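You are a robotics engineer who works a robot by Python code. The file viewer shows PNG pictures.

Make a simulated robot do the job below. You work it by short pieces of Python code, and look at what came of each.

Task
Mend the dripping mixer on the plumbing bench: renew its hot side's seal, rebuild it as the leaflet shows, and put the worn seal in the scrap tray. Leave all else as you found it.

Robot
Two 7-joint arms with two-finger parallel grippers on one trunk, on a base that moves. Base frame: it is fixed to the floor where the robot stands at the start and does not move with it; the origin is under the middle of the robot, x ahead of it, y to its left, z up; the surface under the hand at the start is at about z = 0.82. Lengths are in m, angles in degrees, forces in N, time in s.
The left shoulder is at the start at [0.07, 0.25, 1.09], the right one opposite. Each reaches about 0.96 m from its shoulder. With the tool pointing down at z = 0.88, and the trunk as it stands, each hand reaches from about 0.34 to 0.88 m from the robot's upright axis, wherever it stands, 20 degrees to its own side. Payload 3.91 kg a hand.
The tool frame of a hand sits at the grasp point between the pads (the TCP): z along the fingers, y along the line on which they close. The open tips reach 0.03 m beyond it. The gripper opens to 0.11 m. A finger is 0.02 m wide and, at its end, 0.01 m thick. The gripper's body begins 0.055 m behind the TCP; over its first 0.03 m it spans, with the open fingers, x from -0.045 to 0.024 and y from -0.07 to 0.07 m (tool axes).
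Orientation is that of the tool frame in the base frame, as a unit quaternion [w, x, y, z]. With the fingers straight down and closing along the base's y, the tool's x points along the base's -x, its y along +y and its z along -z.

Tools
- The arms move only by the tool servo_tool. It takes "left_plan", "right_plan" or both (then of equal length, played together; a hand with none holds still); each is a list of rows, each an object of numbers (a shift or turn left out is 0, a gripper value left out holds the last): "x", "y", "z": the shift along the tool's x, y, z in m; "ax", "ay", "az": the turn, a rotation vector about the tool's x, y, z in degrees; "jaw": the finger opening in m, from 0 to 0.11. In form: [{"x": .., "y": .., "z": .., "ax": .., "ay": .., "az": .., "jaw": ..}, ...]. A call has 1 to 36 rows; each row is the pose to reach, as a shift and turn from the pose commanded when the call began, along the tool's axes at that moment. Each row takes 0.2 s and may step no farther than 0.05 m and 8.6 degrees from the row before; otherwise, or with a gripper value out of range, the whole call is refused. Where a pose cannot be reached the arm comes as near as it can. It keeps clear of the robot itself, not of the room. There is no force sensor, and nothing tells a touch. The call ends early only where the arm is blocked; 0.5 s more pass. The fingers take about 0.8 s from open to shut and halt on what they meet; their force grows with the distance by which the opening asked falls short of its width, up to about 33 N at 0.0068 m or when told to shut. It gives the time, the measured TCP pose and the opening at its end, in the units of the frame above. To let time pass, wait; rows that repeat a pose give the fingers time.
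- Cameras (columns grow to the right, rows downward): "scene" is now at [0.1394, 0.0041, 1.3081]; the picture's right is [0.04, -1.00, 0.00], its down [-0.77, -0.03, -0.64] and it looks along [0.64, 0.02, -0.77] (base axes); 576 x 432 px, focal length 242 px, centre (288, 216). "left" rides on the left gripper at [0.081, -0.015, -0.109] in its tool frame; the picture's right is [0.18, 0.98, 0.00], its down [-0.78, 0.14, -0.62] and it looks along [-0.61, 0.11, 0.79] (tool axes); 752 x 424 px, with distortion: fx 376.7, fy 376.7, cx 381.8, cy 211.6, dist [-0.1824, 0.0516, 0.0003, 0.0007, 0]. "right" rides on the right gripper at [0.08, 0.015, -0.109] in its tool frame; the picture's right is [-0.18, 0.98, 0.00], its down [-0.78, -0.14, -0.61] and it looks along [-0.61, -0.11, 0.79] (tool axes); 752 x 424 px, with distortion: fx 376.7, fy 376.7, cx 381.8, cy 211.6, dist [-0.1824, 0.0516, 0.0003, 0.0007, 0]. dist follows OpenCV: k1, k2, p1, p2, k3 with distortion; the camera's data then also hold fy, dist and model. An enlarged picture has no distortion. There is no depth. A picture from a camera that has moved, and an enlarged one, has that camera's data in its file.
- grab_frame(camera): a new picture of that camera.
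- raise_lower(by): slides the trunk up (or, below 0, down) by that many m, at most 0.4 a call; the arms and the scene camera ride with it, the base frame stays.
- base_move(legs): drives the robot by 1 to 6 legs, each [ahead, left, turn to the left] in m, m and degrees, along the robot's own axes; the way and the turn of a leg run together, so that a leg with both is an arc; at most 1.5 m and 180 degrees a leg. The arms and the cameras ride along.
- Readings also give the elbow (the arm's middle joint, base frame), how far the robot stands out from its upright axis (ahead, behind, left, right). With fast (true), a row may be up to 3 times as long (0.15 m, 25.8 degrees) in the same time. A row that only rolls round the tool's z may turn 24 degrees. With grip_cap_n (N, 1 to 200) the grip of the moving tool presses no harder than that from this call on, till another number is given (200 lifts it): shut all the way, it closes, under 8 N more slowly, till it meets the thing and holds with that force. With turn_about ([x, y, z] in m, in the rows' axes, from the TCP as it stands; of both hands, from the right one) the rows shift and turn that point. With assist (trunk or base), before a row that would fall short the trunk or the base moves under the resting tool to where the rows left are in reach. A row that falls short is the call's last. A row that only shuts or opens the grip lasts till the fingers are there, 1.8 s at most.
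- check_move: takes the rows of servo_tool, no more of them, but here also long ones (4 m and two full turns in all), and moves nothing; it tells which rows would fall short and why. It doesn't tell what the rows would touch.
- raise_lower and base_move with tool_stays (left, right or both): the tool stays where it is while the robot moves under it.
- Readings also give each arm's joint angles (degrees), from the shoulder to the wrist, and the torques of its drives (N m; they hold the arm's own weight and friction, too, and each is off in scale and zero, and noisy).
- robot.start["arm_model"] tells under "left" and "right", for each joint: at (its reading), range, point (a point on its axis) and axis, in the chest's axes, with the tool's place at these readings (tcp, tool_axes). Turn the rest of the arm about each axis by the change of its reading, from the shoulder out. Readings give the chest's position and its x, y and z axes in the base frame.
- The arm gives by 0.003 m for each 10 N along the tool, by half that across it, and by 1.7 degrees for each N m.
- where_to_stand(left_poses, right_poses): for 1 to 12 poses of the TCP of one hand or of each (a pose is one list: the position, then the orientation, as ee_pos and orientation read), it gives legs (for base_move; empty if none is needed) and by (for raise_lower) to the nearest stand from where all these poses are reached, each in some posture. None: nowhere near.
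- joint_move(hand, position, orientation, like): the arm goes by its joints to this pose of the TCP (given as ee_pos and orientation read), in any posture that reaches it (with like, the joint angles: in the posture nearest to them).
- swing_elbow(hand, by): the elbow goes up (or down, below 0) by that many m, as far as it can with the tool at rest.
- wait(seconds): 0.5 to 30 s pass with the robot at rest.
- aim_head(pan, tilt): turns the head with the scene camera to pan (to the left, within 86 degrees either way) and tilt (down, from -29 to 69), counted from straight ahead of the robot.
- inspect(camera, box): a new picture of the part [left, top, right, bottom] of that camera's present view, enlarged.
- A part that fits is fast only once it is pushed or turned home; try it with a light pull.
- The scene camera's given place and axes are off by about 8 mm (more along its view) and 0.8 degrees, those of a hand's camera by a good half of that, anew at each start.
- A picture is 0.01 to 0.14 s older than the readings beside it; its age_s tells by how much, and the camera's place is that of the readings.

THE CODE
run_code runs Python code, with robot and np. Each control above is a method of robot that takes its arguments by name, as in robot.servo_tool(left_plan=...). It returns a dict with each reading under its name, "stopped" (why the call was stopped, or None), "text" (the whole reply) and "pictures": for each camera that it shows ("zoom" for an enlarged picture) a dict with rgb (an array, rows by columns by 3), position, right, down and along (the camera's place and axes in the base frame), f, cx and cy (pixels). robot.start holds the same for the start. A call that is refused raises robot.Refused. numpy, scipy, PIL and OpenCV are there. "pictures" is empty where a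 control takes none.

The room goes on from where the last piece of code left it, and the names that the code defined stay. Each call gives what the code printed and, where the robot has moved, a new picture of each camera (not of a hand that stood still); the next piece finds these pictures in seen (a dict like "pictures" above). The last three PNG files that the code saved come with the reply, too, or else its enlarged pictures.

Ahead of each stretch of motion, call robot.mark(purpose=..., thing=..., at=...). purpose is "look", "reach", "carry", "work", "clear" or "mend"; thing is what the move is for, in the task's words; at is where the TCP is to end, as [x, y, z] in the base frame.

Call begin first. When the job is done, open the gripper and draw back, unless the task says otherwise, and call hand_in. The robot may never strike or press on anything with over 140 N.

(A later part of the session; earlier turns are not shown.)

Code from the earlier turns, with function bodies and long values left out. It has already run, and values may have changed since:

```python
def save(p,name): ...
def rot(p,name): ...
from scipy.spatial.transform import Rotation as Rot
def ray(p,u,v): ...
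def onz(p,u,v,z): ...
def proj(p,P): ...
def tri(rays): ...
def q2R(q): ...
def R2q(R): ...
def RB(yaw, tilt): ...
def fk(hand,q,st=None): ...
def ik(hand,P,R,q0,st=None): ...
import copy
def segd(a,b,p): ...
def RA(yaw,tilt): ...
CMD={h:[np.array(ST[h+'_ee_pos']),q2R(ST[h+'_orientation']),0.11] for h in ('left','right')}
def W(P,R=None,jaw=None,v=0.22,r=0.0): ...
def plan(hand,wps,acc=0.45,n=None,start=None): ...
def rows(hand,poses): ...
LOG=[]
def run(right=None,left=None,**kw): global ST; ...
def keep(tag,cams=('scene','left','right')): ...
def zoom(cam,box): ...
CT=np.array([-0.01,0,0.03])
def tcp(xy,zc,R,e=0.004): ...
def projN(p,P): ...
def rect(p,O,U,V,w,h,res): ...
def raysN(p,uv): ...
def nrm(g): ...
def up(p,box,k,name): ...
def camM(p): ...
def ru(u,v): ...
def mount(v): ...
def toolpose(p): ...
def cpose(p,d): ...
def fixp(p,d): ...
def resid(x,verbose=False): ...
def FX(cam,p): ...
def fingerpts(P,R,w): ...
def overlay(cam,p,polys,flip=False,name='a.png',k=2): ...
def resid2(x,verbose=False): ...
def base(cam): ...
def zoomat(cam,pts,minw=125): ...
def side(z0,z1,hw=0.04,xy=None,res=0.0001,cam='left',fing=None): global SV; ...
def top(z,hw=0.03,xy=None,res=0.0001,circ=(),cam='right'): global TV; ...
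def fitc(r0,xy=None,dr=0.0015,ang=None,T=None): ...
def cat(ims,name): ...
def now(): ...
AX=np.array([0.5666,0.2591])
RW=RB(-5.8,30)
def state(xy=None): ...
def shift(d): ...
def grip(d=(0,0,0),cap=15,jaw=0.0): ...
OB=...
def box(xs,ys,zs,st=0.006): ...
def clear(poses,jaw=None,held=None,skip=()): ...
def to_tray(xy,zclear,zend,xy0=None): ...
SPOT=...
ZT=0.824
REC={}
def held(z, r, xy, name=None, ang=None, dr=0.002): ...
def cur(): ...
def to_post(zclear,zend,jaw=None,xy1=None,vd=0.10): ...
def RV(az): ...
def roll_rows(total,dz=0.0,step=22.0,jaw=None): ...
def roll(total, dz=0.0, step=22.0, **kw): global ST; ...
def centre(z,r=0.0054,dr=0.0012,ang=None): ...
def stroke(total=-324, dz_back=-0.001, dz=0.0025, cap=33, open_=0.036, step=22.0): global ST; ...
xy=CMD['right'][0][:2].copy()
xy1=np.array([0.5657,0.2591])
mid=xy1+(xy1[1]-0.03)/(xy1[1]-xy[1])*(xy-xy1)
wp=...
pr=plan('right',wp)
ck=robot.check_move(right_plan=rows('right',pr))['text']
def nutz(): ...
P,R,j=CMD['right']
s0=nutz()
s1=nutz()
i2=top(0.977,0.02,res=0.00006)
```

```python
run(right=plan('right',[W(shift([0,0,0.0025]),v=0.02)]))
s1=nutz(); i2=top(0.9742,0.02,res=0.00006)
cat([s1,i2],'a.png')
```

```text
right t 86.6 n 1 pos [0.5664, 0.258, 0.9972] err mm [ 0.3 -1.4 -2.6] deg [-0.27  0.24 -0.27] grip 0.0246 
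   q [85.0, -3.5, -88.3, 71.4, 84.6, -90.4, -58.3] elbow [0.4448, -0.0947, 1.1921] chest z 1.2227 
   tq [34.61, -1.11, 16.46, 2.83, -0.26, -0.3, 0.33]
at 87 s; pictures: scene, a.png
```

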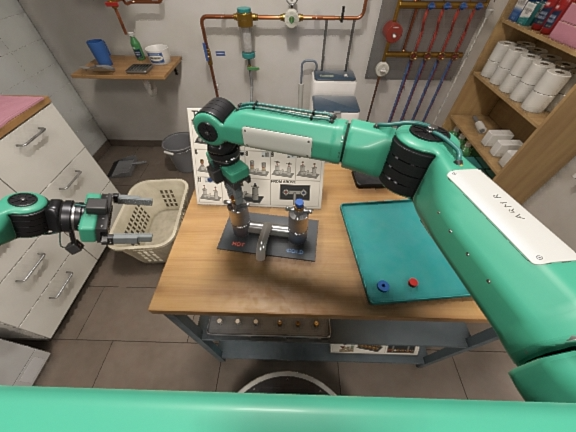

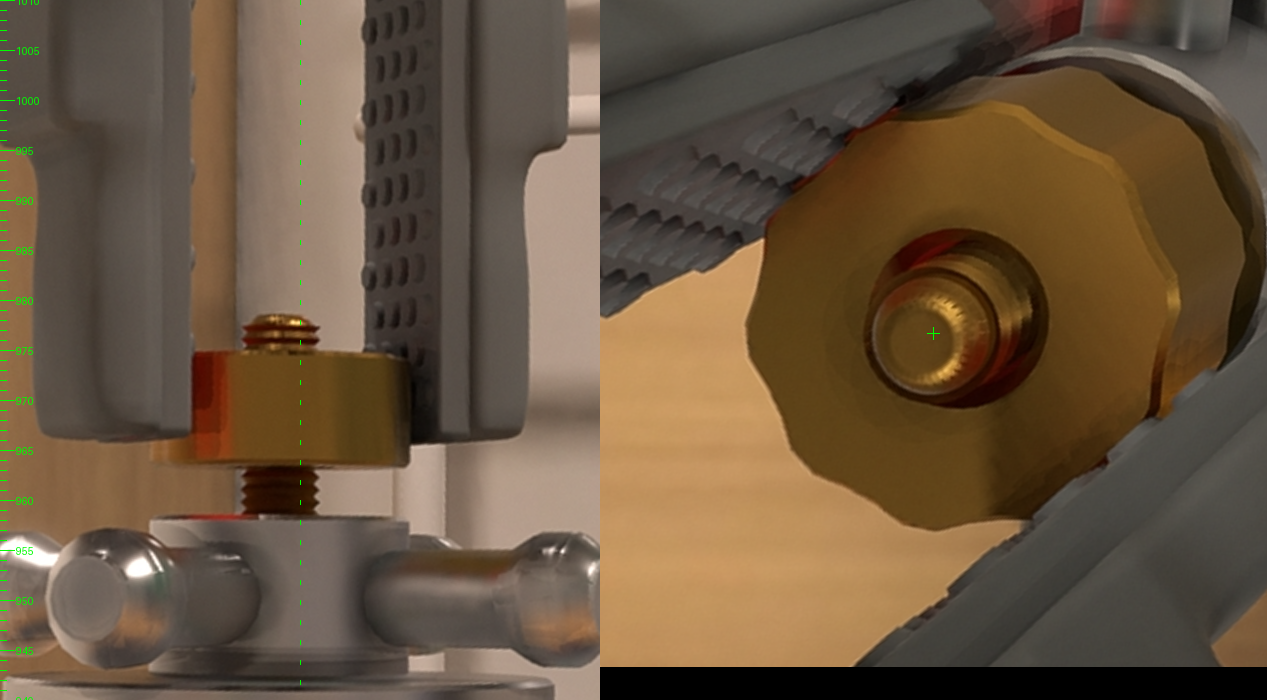

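```python
robot.mark(purpose='mend',thing='brass nut: run it in half a turn',at=shift([0,0,-0.004]).tolist())
P,R,j=CMD['right']; run(right=[(P+[0,0.0002,-0.0035],R,j)])
roll(200,dz=-0.001,step=22)
s1=nutz(); i2=top(0.9735,0.02,res=0.00006)
cat([s1,i2],'a.png')
```

```text
right t 87.1 n 1 pos [0.5661, 0.2581, 0.9972] err mm [ 0.  -1.5  0.9] deg [-0.32  0.14  0.09] grip 0.0246 
   q [85.0, -3.6, -88.3, 71.3, 84.6, -90.4, -58.6] elbow [0.4448, -0.0947, 1.1921] chest z 1.2229 
   tq [30.08, -1.13, 12.82, 3.15, -0.02, -0.22, 0.46]
t 89.7 pos [0.5671, 0.2588, 0.9954] err [ 1.  -0.8  0.1] [ 0.16  0.03 -0.24] grip 0.0246 
  q [81.3, -3.7, -82.8, 71.6, 79.3, -94.2, 141.0] tq [29.58, -2.05, 13.39, 3.07, -0.32, -0.22, 0.47]
at 90 s; pictures: scene, right, a.png
```

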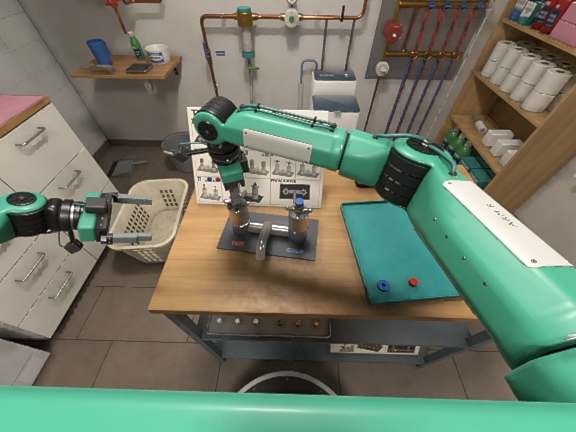

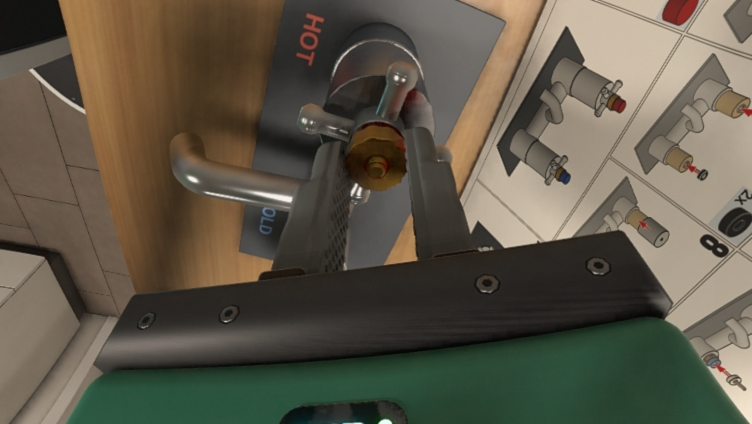

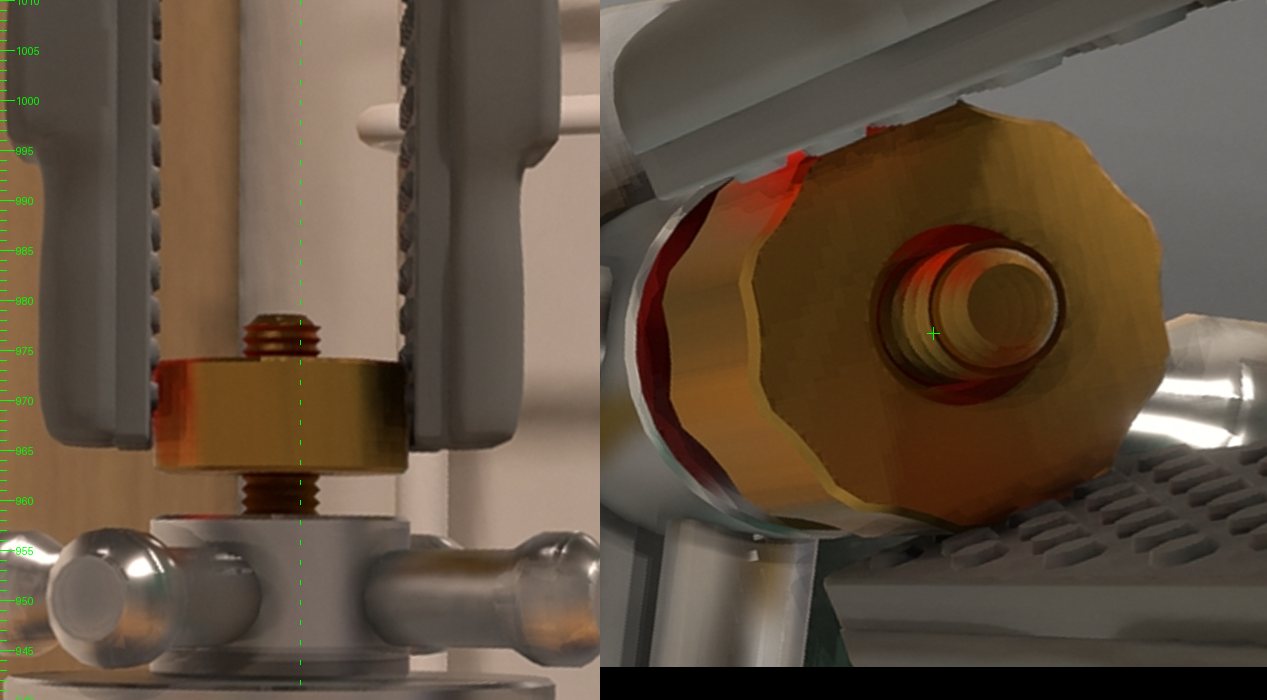

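```python
robot.mark(purpose='work',thing='brass nut: unscrew it and lift it off',at=shift([0,0,0.025]).tolist())
roll(-262,dz=0.003,step=22)
s1=nutz(); i2=top(0.9765,0.02,res=0.00006)
cat([s1,i2],'a.png')
```

```text
t 92.7 pos [0.5662, 0.2591, 0.9985] err [ 0.1 -0.5  0.2] [-0.27  0.31  0.01] grip 0.0246 
  q [87.2, -3.6, -90.1, 71.3, 87.4, -89.2, -120.6] tq [30.23, -1.26, 13.07, 2.53, -0.21, -0.11, 0.49]
at 93 s; pictures: scene, right, a.png
```

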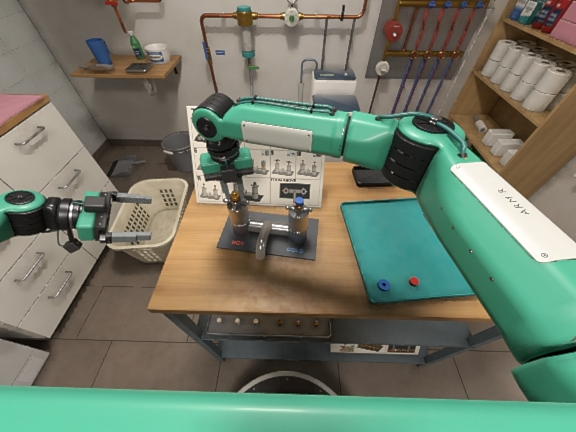

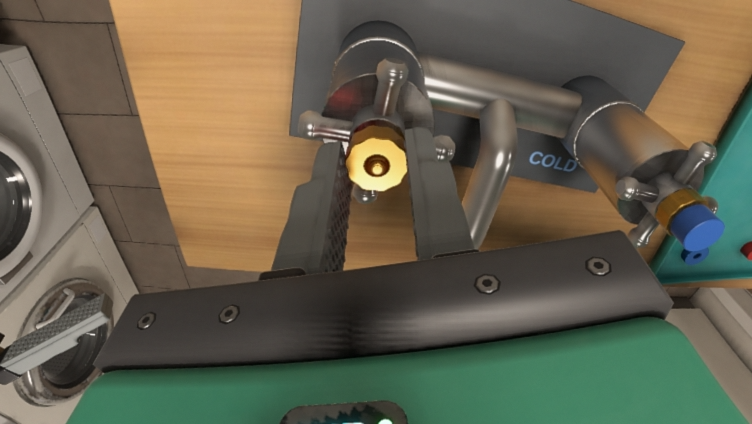

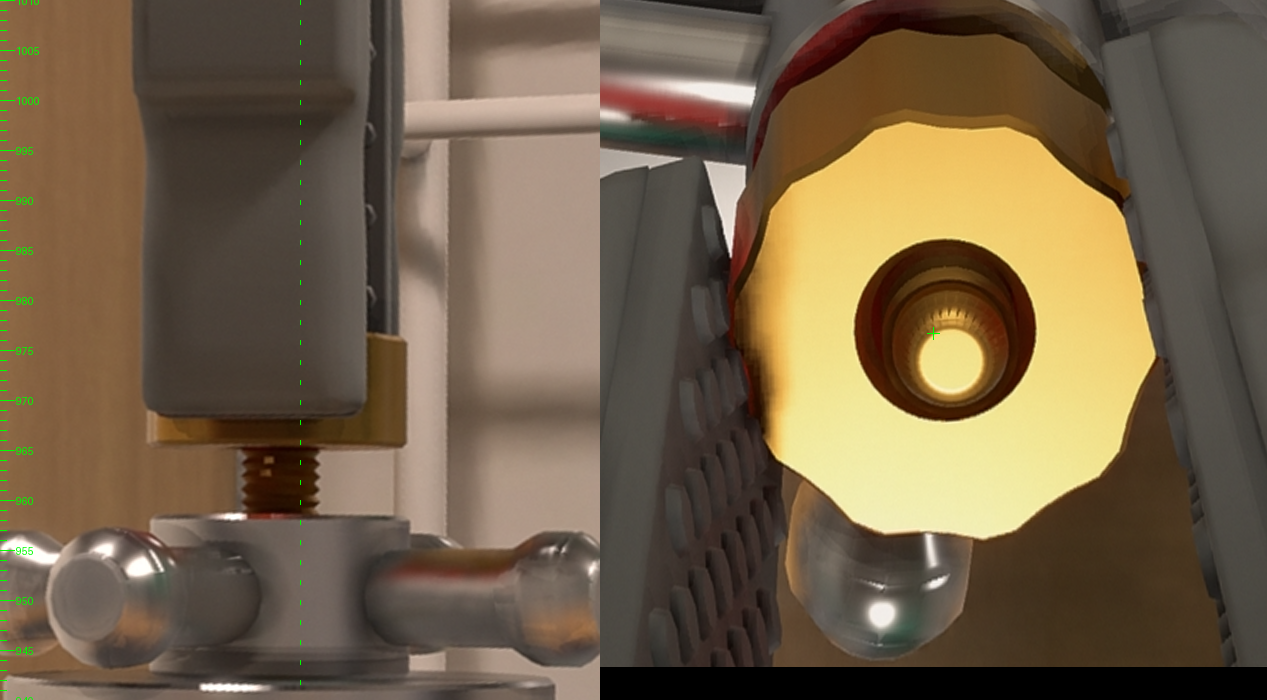

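```python
ims=[]
for k in range(4):
    P,R,j=CMD['right']; d=np.array([-0.00025,-0.0001,0.0045]) if k==0 else np.array([0,0,0.0045])
    r=run(right=[(P+d,R@Rot.from_euler('z',-4,degrees=True).as_matrix(),j)])
    ims.append(nutz().crop((0,0,480,600)))
    if r['right_ee_pos'][2]-CMD['right'][0][2]<-0.002 or r['right_joint torques'][0]>33.2 or r['right_grip_width']<0.023: break
cat(ims,'a.png')
```

```text
right t 93.3 n 1 pos [0.5659, 0.2584, 1.0037] err mm [ 0.  -1.1  0.9] deg [-0.17  0.32 -0.16] grip 0.0246 
   q [87.5, -3.5, -89.8, 71.4, 87.6, -89.7, -124.4] elbow [0.4508, -0.0944, 1.2002] chest z 1.2165 
   tq [29.93, -1.23, 13.0, 2.23, -0.04, -0.34, 0.49]
right t 93.7 n 1 pos [0.5666, 0.2574, 1.0072] err mm [ 0.8 -2.1 -0.1] deg [-0.05  0.22 -0.43] grip 0.0246 
   q [87.7, -3.3, -89.4, 71.8, 87.6, -89.7, -128.1] elbow [0.4469, -0.0971, 1.2001] chest z 1.2166 
   tq [29.8, -0.69, 12.19, 2.43, -0.04, -0.64, 0.5]
right t 94.4 n 1 pos [0.5665, 0.2587, 1.0126] err mm [ 0.7 -0.8  0.8] deg [-0.03  0.11 -0.21] grip 0.0246 
   q [88.0, -3.3, -89.2, 71.9, 87.7, -90.2, -132.1] elbow [0.4471, -0.0955, 1.2026] chest z 1.2165 
   tq [30.42, -0.78, 13.61, 2.11, 0.08, -0.41, 0.39]
right t 95.1 n 1 pos [0.5665, 0.2585, 1.0171] err mm [ 0.7 -1.   0.8] deg [ 0.19  0.17 -0.07] grip 0.0246 
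   q [88.2, -3.2, -88.7, 72.0, 88.0, -90.5, -136.3] elbow [0.4501, -0.0989, 1.2079] chest z 1.2165 
   tq [29.72, -1.49, 13.49, 2.39, -0.07, -0.2, 0.45]
at 95 s; pictures: scene, right, a.png
```

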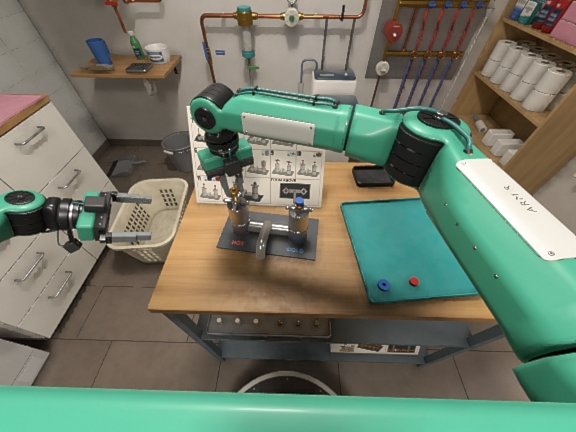

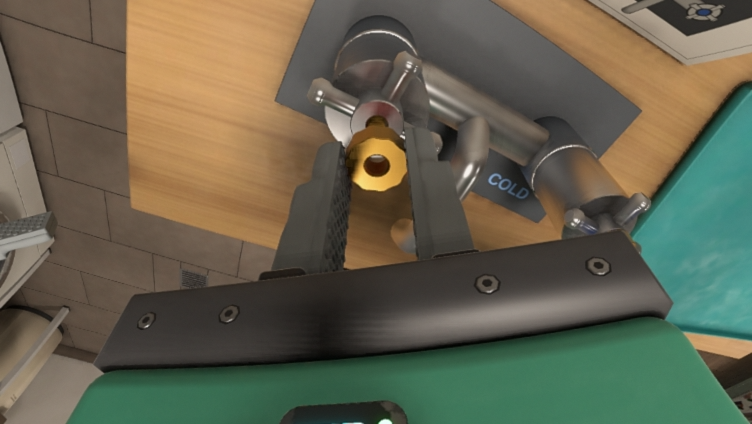

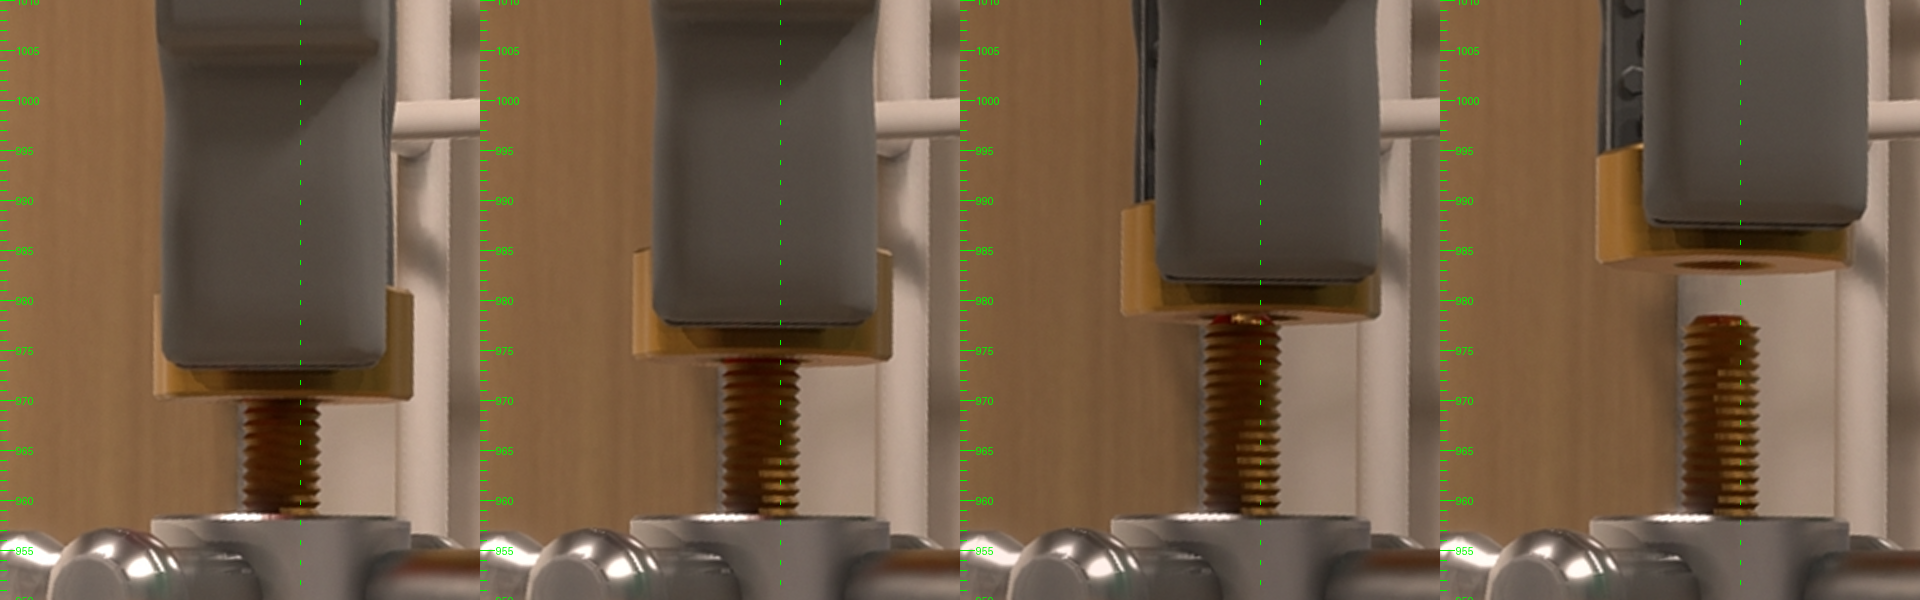

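```python
NUTV=copy.deepcopy(CMD['right']); xy0=NUTV[0][:2]; xy=np.array(SPOT['nut']); mid=xy0+(xy0[1]-0.03)/(xy0[1]-xy[1])*(xy-xy0)
zt=ZT+0.0327; OB['hot']=[OB['hot'][0],OB['hot'][1],OB['hot'][3]]
wp=[W([*xy0,1.042],v=0.12,r=0.015),W([*mid,1.042],RV(8),v=0.24,r=0.07),W([*xy,zt+0.05],RV(-5.8),v=0.24,r=0.035),W([*xy,zt],v=0.08)]
pr=plan('right',wp); print(len(pr),clear(pr,0.025))
robot.mark(purpose='carry',thing='brass nut to the parts tray',at=[*xy,zt])
r=run(right=pr)
s1=side(0.815,0.85,0.03,xy=xy); i1=top(0.835,0.022,xy=xy)
if r['right_grip_width']>0.023:
    robot.mark(purpose='clear',thing='brass nut',at=[*xy,zt+0.05])
    P,R,j=CMD['right']; run(right=[(P,R,0.042)])
    s2=side(0.815,0.85,0.03,xy=xy); i2=top(0.835,0.022,xy=xy)
    cat([s1,s2,i1,i2],'a.png')
REC['nut']=dict(zt=zt); OB['nut']=[(*xy,0.013,0.835)]
```

```text
17 {'cold': 28, 'hot': 13, 'cap': 22}
right t 98.9 n 17 pos [0.4466, -0.2167, 0.8577] err mm [-0.4 -1.7  1. ] deg [0.02 0.34 0.07] grip 0.0246 
   q [70.3, 65.2, -95.0, 116.9, 71.9, -73.6, -119.7] elbow [0.2273, -0.4954, 1.1611] chest z 1.2225 
   tq [16.37, 2.91, 10.84, 3.85, -0.11, -0.12, 0.5]
right t 100.3 n 1 pos [0.4474, -0.2166, 0.8556] err mm [ 0.4 -1.6 -1.1] deg [-0.09  0.46  0.07] grip 0.0424 
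   q [70.2, 65.0, -95.1, 116.7, 71.8, -73.6, -119.6] elbow [0.2267, -0.493, 1.154] chest z 1.2224 
   tq [17.9, 3.67, 11.87, 4.04, 0.03, -0.41, 0.49]
at 100 s; pictures: scene, right
```

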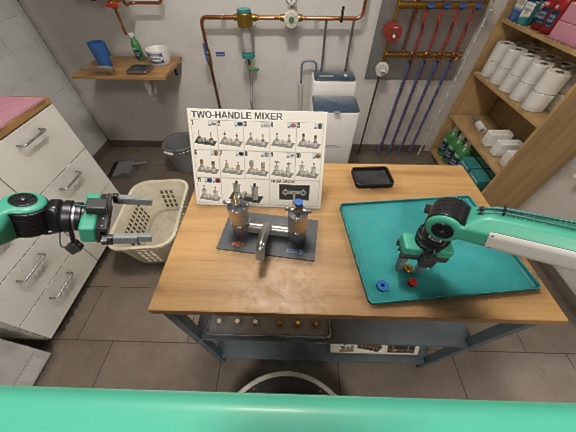

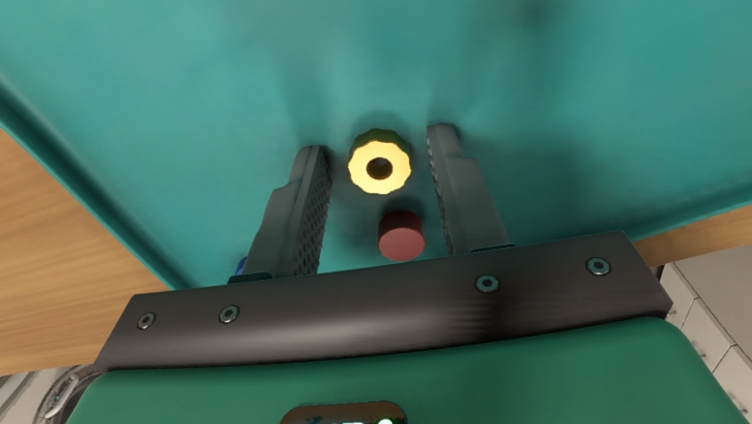

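```python
AXC=np.array([0.5664,0.2597])
xy=CMD['right'][0][:2].copy(); mid=AXC+(AXC[1]-0.03)/(AXC[1]-xy[1])*(xy-AXC)
wp=[W([*xy,0.91],v=0.14,r=0.03),W(tcp(mid,1.008,RW),RW,0.09,v=0.24,r=0.07),W(tcp(AXC,1.008,RW),v=0.24,r=0.025),W(tcp(AXC,0.9442,RW),v=0.10)]
pr=plan('right',wp); print(len(pr),clear(pr))
robot.mark(purpose='reach',thing='cross handle',at=tcp(AXC,0.9442,RW).tolist())
run(right=pr)
i1,off=held(0.9582,0.0128,AX,dr=0.001); i2,off2=held(0.9785,0.002,AX,dr=0.0006)
cat([side(0.93,0.99,0.05),top(0.95,0.05,res=0.00016)],'h1.png')
```

```text
18 {'cold': 25, 'spout': 31, 'hot': 5, 'cap': 25, 'nut': 8}
right t 104.4 n 18 pos [0.5559, 0.2605, 0.9753] err mm [-0.2 -0.2  0.1] deg [-0.2   0.18 -0.07] grip 0.0901 
   q [82.6, -2.7, -93.6, 88.1, 52.8, -90.6, -82.1] elbow [0.4458, -0.102, 1.1673] chest z 1.2193 
   tq [27.31, -2.36, 13.59, 2.63, -0.57, -0.26, 0.42]
part-fingers mm [ 0.36 -0.78] dia 25.33 q 0.8 corner z read 0.9439
part-fingers mm [0.57 0.25] dia 5.59 q 0.6 corner z read 0.9439
at 104 s; pictures: scene, right, h1.png
```

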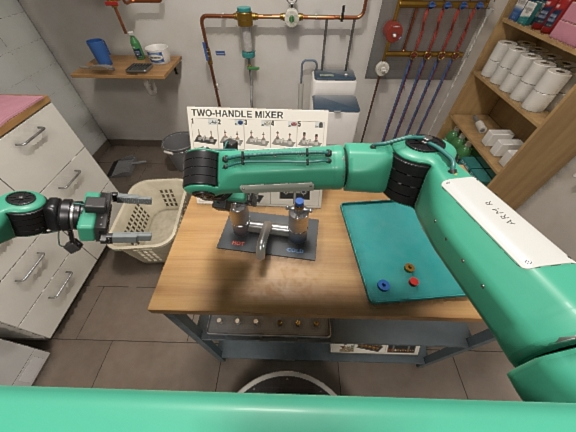

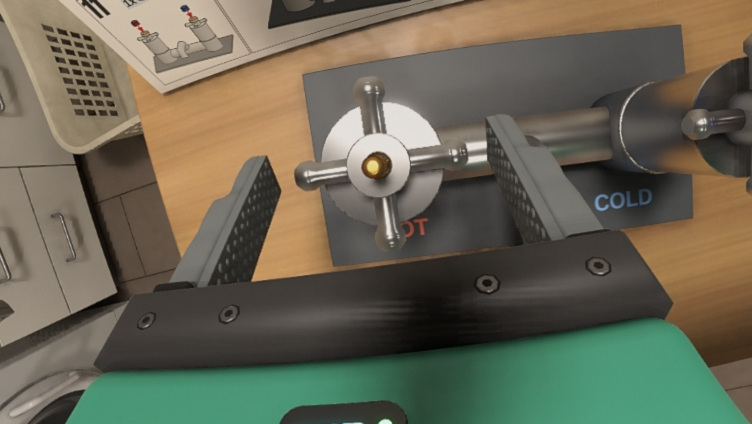

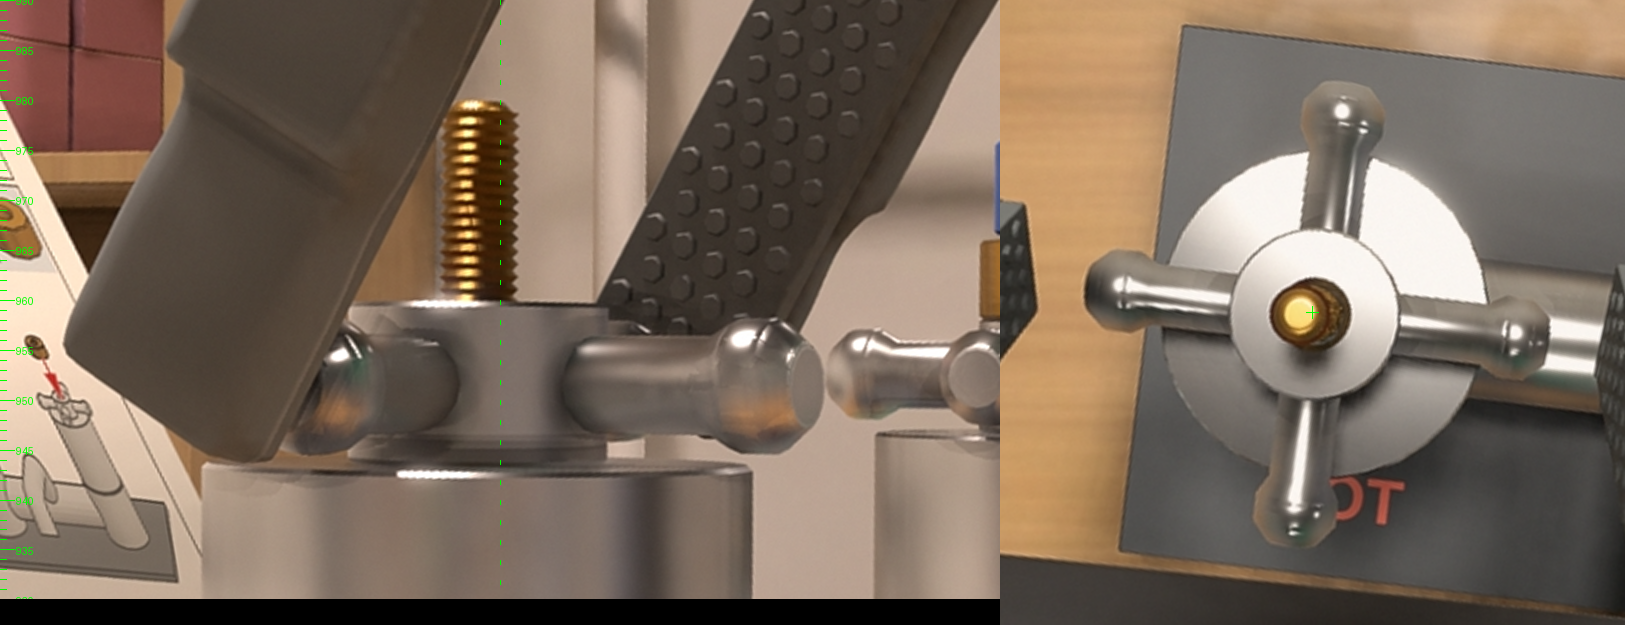

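```python
robot.mark(purpose='work',thing='cross handle: slide it off the stem',at=shift([0,0,0.046]).tolist())
grip([0.0003,-0.0004,0],cap=25); REC['handle']=dict(g=cur(),zb=0.942); print(cur())
run(right=plan('right',[W(shift([0,0,0.046]),v=0.04)]))
i1,off=held(1.0042,0.0128,AX,dr=0.001)
cat([side(0.93,1.01,0.05,res=0.000125),top(1.0042,0.02,res=0.0000625)],'h2.png')
```

```text
right t 106.2 n 2 pos [0.5571, 0.2597, 0.9749] err mm [ 0.7 -0.6 -0.3] deg [-0.06  0.18 -0.15] grip 0.0716 
   q [82.6, -2.4, -93.4, 88.2, 52.9, -90.4, -82.3] elbow [0.4425, -0.1023, 1.1669] chest z 1.2192 
   tq [26.75, -1.63, 13.43, 2.89, -0.3, -0.54, 0.41]
[0.5667 0.2593 0.9442]
right t 107.9 n 7 pos [0.5558, 0.2598, 1.022] err mm [-0.6 -0.5  0.8] deg [-0.05  0.29 -0.15] grip 0.0716 
   q [85.9, -2.3, -90.7, 89.1, 56.3, -93.0, -83.2] elbow [0.4504, -0.1043, 1.1949] chest z 1.2217 
   tq [27.84, -1.6, 13.87, 2.36, -0.71, -0.5, 0.49]
part-fingers mm [-0.38  0.72] dia 26.41 q 0.41 corner z read 0.9893
at 108 s; pictures: scene, right, h2.png
```

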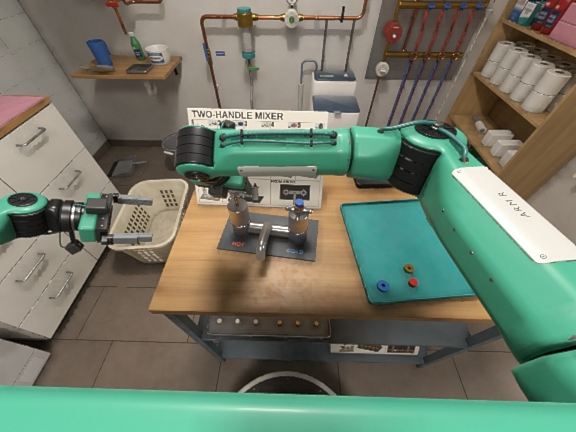

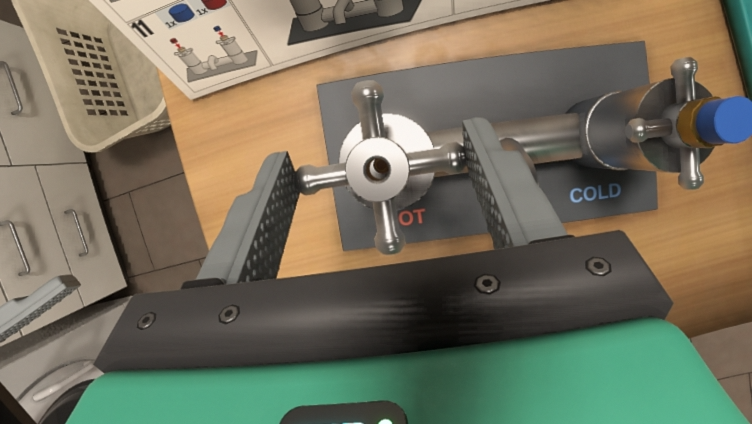

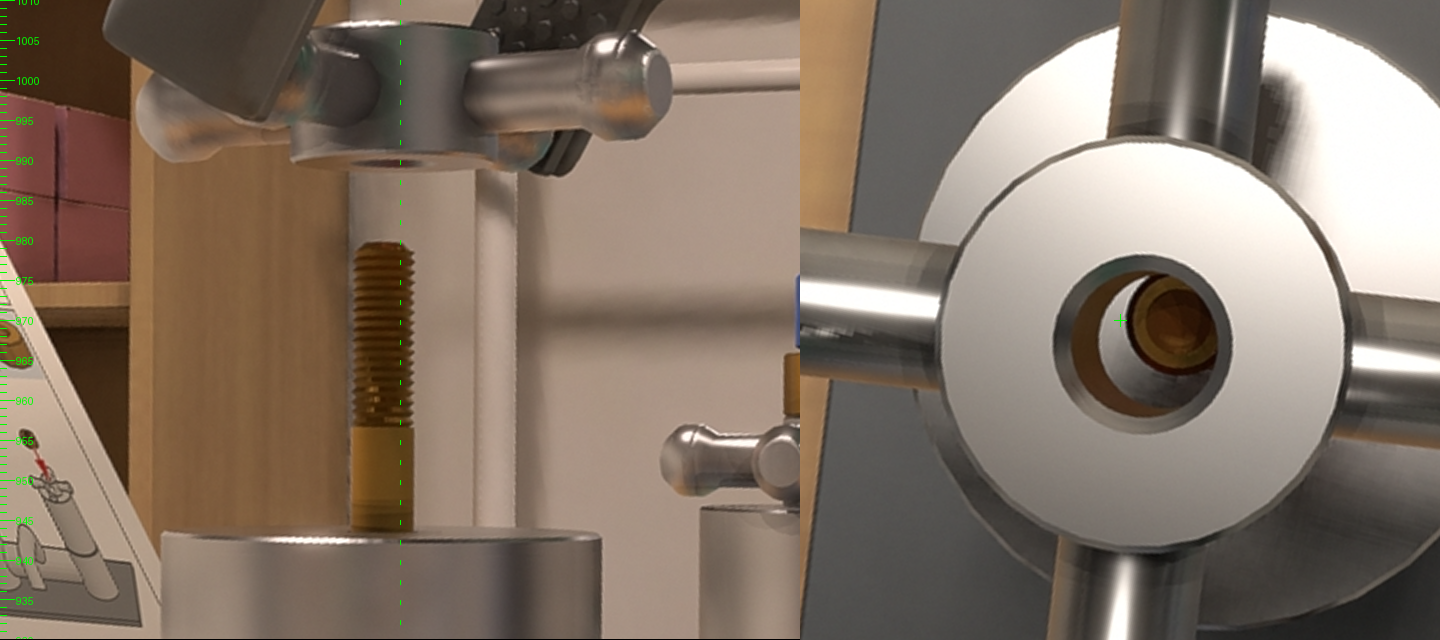

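```python
def put(name,label,zclear,zt,open_,r,h,minw,hb=0.002):
    xy=SPOT[name]; c=cur()
    pr=plan('right',to_tray(xy,max(zclear,c[2]+0.004),zt,xy0=c[:2])); cl=clear(pr,2*r,(r,hb)); print(len(pr),cl)
    assert min([v for k,v in cl.items() if k!='hot']+[99])>=4
    robot.mark(purpose='carry',thing=label+' to the parts tray',at=tcp(xy,zt,RW).tolist())
    rr=run(right=pr); assert rr['right_grip_width']>minw and not rr['stopped']
    i1=top(ZT+h,r+0.012,xy=xy,res=(r+0.012)/250)
    robot.mark(purpose='clear',thing=label,at=tcp(xy,zt+0.05,RW).tolist())
    P,R,j=CMD['right']; run(right=[(P,R,open_)])
    i2=top(ZT+h,r+0.012,xy=xy,res=(r+0.012)/250)
    REC[name].update(zt=zt,r=r,h=h,open=open_); OB[name]=[(*xy,r,ZT+h)]
    return i1,i2
OB['hot']=[OB['hot'][0],OB['hot'][-1]]
i1,i2=put('handle','cross handle',1.01,0.8262,0.088,0.0365,0.016,0.069); cat([i1,i2],'h3.png')
AXC=np.array([0.5667,0.2594])
pr=plan('right',to_post(1.008,0.915,0.074)); print(len(pr),clear(pr))
robot.mark(purpose='reach',thing='chrome shroud',at=tcp(AXC,0.915,RW).tolist())
run(right=pr)
i1,off=held(0.942,0.0272,AX,dr=0.0015); i2,off2=held(0.9785,0.0038,AX,dr=0.0006)
cat([side(0.87,0.99,0.05,res=0.0002),top(0.942,0.04,res=0.000133)],'h4.png')
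```

```text
16 {'cold': 20, 'hot': 31}
right t 111.4 n 16 pos [0.5499, -0.2209, 0.8565] err mm [ 0.2 -1.9 -0.7] deg [ 0.06  0.28 -0.12] grip 0.0716 
   q [70.9, 62.6, -98.5, 113.9, 40.2, -59.1, -105.5] elbow [0.2379, -0.4853, 1.1509] chest z 1.2194 
   tq [18.58, 4.49, 11.72, 4.08, -0.42, -0.17, 0.47]
right t 112.0 n 1 pos [0.5494, -0.2208, 0.8566] err mm [-0.3 -1.8 -0.6] deg [-0.05  0.29 -0.15] grip 0.0886 
   q [70.8, 62.5, -98.6, 113.8, 40.1, -59.2, -105.5] elbow [0.2416, -0.4849, 1.1531] chest z 1.2193 
   tq [18.95, 3.7, 12.36, 4.07, -0.47, -0.14, 0.4]
19 {'cold': 20, 'spout': 17, 'hot': 8, 'handle': 7}
right t 116.3 n 19 pos [0.5563, 0.2597, 0.945] err mm [-0.1 -0.7 -1. ] deg [-0.19  0.29 -0.07] grip 0.0737 
   q [80.6, -2.8, -95.9, 86.8, 51.2, -88.1, -81.5] elbow [0.4407, -0.1005, 1.1527] chest z 1.2212 
   tq [26.76, -2.62, 13.26, 3.27, -0.7, -0.44, 0.45]
part-fingers mm [-0.86  0.85] dia 55.91 q 0.74 corner z read 0.9165
part-fingers mm [-1.7   1.91] dia 7.45 q 0.21 corner z read 0.9165
at 116 s; pictures: scene, right, h3.png, h4.png
```

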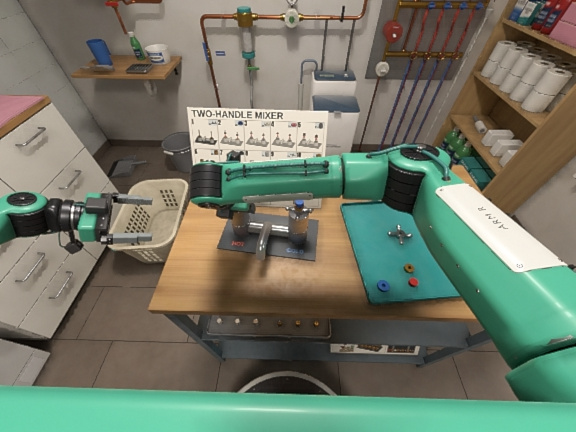

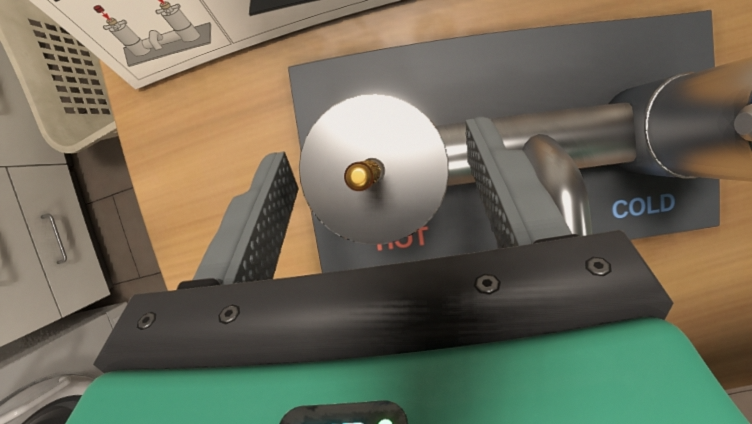

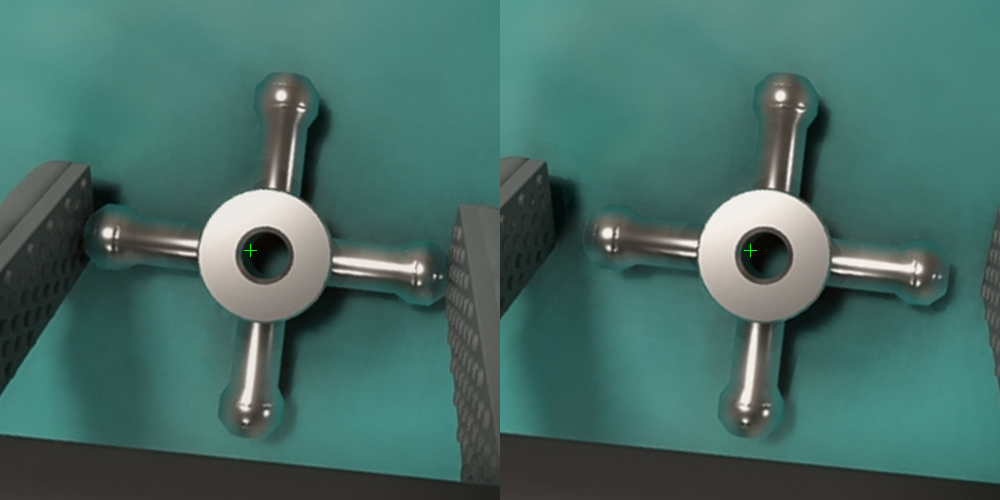

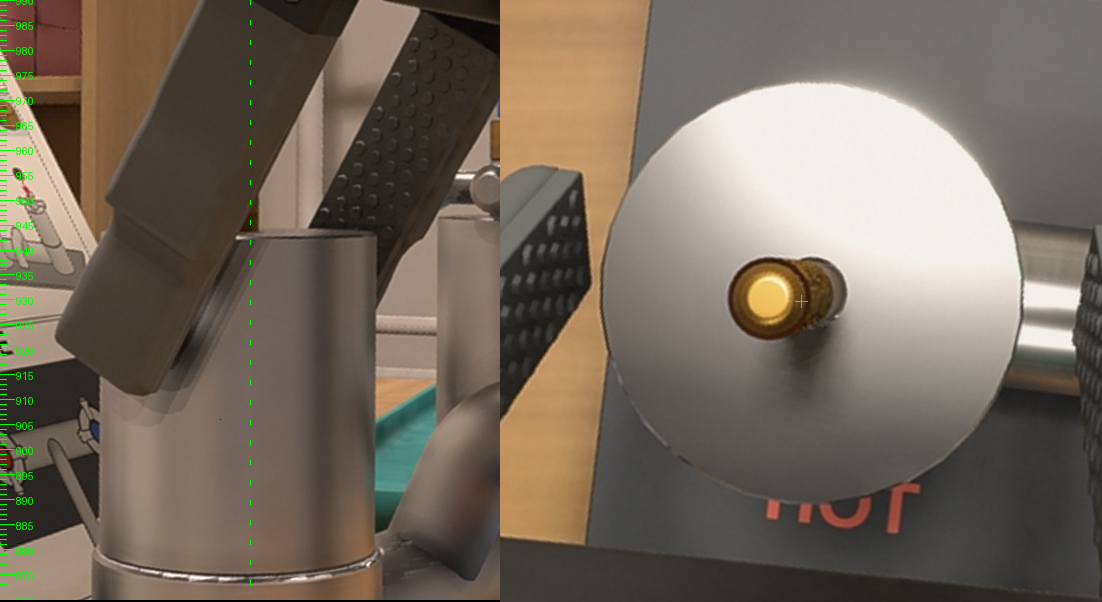

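```python
def held(z,r,xy,ang=None,dr=0.0015,D=None):
    im=top(z,max(0.02,r+0.01),xy=xy); c,d,q=fitc(r,dr=dr,ang=ang); P,R=toolpose(base('right')); f=R[:,2].copy();f[2]=0;f/=np.linalg.norm(f); a=P+R@CT+0.004*f
    o=TV['Z']['position']; zz=z
    if D: c=o[:2]+(c-o[:2])*D/d; zz=o[2]+(z-o[2])*D/d
    print('part-fingers mm',((c-a[:2])*1000).round(2),'dia',d,'q',q,'top above corner mm',round((zz-a[2])*1000,1)); return im,c-a[:2]
robot.mark(purpose='work',thing='chrome shroud: slide it off the stem',at=shift([0,0,0.11]).tolist())
grip([-0.0005,0.0004,0],cap=25); REC['shroud']=dict(g=cur(),zb=0.8775); print(cur())
run(right=plan('right',[W(shift([0,0,0.11]),v=0.05)]))
i1,off=held(1.052,0.0272,AX,D=54.6)
cat([side(0.87,1.01,0.04,res=0.000175),top(1.052,0.035,res=0.0001)],'s1.png')
```

```text
right t 117.6 n 2 pos [0.5565, 0.2597, 0.9453] err mm [ 0.6 -1.1 -0.7] deg [ 0.15 -0.2  -0.09] grip 0.0545 
   q [80.6, -2.6, -96.0, 87.2, 50.8, -88.0, -81.1] elbow [0.4449, -0.1046, 1.1547] chest z 1.2212 
   tq [25.29, -3.01, 11.75, 2.73, -0.36, -0.34, 0.46]
[0.5662 0.2598 0.915 ]
right t 120.4 n 12 pos [0.5567, 0.2593, 1.0547] err mm [ 0.8 -1.5 -1.3] deg [-0.06  0.07 -0.15] grip 0.0545 
   q [88.4, -2.3, -88.1, 89.4, 58.3, -95.4, -84.3] elbow [0.4495, -0.1042, 1.2119] chest z 1.2212 
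   tq [28.02, -1.48, 14.04, 2.19, -0.78, -0.41, 0.44]
part-fingers mm [-0.05 -0.1 ] dia 54.55 q 0.67 top above corner mm 28.1
at 120 s; pictures: scene, right, s1.png
```

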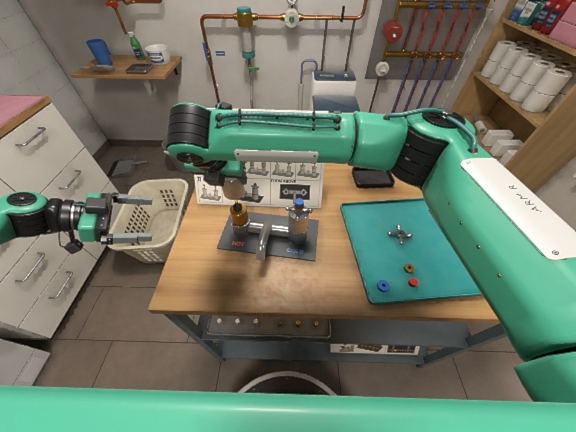

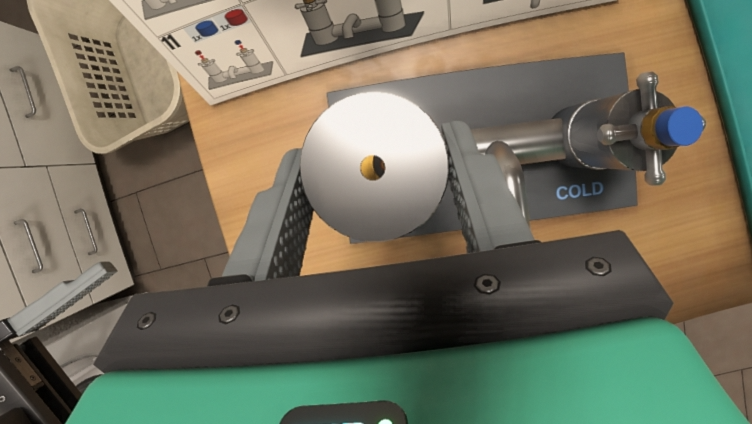

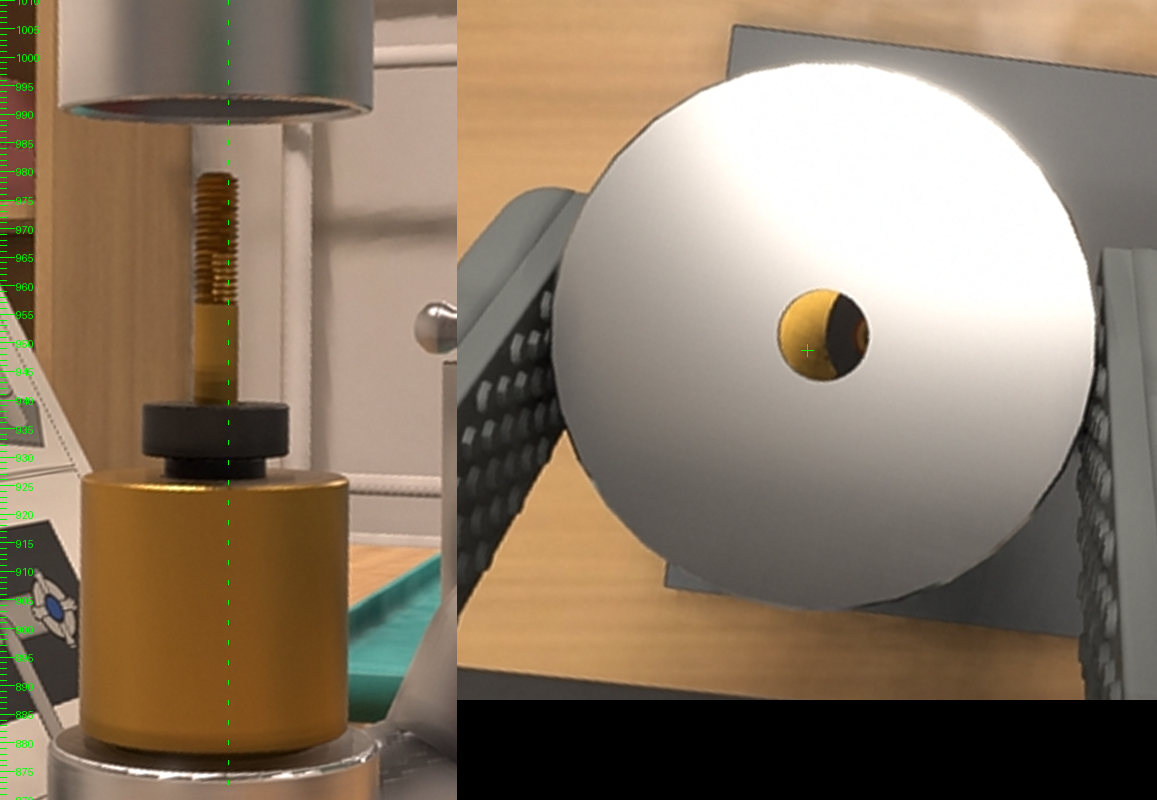

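```python
cat([side(0.955,1.005,0.035),side(0.915,0.965,0.035)],'s2.png'); cat([side(0.865,0.935,0.035)],'s3.png')
```

```text
at 120 s; pictures: s2.png, s3.png
```

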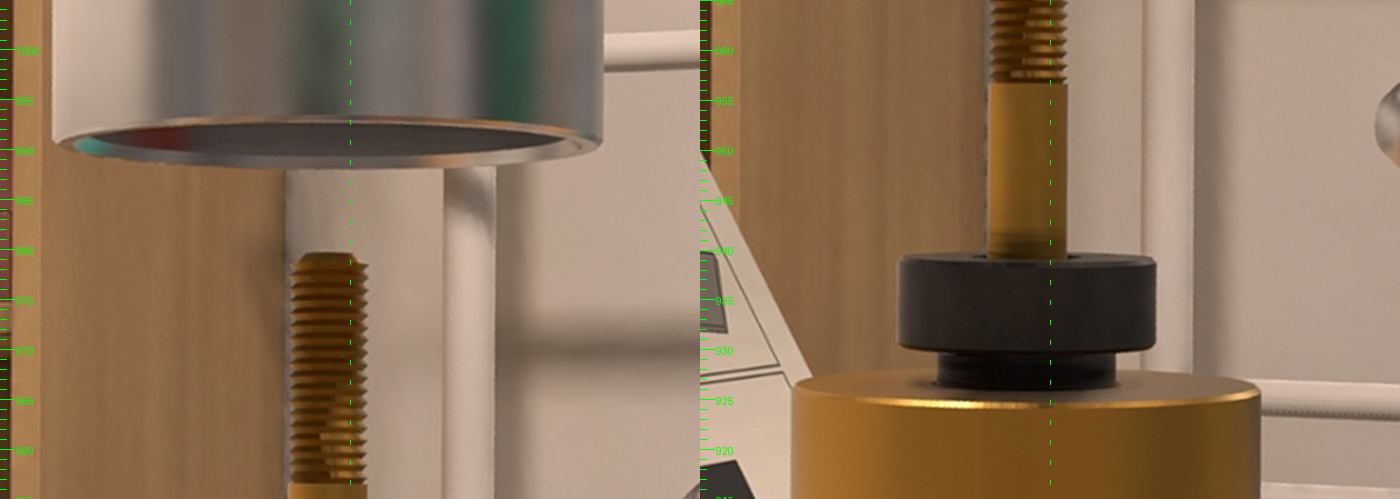

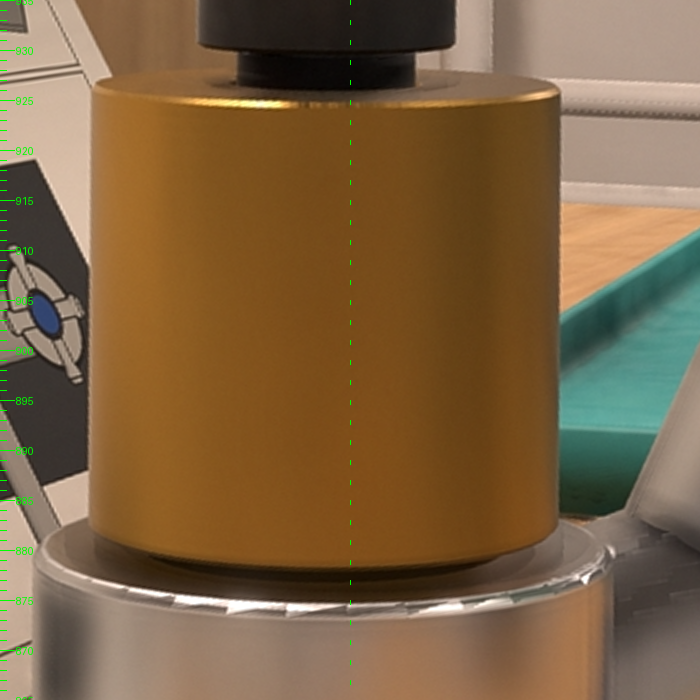

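```python
REC['shroud']['zb']=0.8795
OB['hot']=[(AX[0],AX[1],0.029,0.878),(AX[0],AX[1],0.0235,0.925),(AX[0],AX[1],0.013,0.938),(AX[0],AX[1],0.004,0.9785)]
i1,i2=put('shroud','chrome shroud',1.043,0.8595,0.072,0.0275,0.0625,0.05,hb=0.0355); cat([i1,i2],'s4.png')
AXC=np.array([0.5664,0.2596])
c=cur(); wp=to_post(1.008,0.931,0.042); wp[0]=W(tcp(c[:2],0.925,RW),RW,v=0.14,r=0.03)
pr=plan('right',wp); print(len(pr),clear(pr))
robot.mark(purpose='reach',thing='black ring',at=tcp(AXC,0.931,RW).tolist())
run(right=pr)
i1,off=held(0.938,0.0128,AX,D=25.7)
cat([side(0.915,0.985,0.04),top(0.938,0.028,res=0.00008)],'r1.png')
```

```text
16 {'cold': 23, 'handle': 14}
right t 124.0 n 16 pos [0.6275, -0.2212, 0.8906] err mm [-0.2 -2.2  0.1] deg [ 0.07 -0.08 -0.24] grip 0.0545 
   q [73.7, 57.0, -93.0, 103.1, 49.4, -59.9, -115.4] elbow [0.2746, -0.465, 1.1523] chest z 1.2192 
   tq [20.68, 2.23, 11.83, 3.19, -0.01, -0.29, 0.38]
right t 125.0 n 1 pos [0.6263, -0.2212, 0.8904] err mm [-1.4 -2.2 -0.1] deg [0.13 0.06 0.02] grip 0.0725 
   q [73.6, 57.0, -93.0, 103.1, 49.4, -60.0, -115.4] elbow [0.2746, -0.465, 1.1523] chest z 1.2191 
   tq [22.9, 2.98, 13.34, 3.45, -0.36, -0.09, 0.41]
19 {'cold': 28, 'spout': 37, 'hot': 6, 'handle': 47, 'shroud': 9}
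right t 129.2 n 19 pos [0.556, 0.2607, 0.9625] err mm [-0.1  0.1  0.5] deg [-0.09  0.07 -0.04] grip 0.0424 
   q [81.0, -2.7, -93.9, 87.6, 51.2, -90.0, -82.3] elbow [0.4436, -0.1011, 1.1581] chest z 1.2201 
   tq [27.25, -2.51, 13.43, 3.02, -0.65, -0.31, 0.45]
part-fingers mm [-0.15 -0.68] dia 25.66 q 0.74 top above corner mm 6.9
at 129 s; pictures: scene, right, s4.png, r1.png
```

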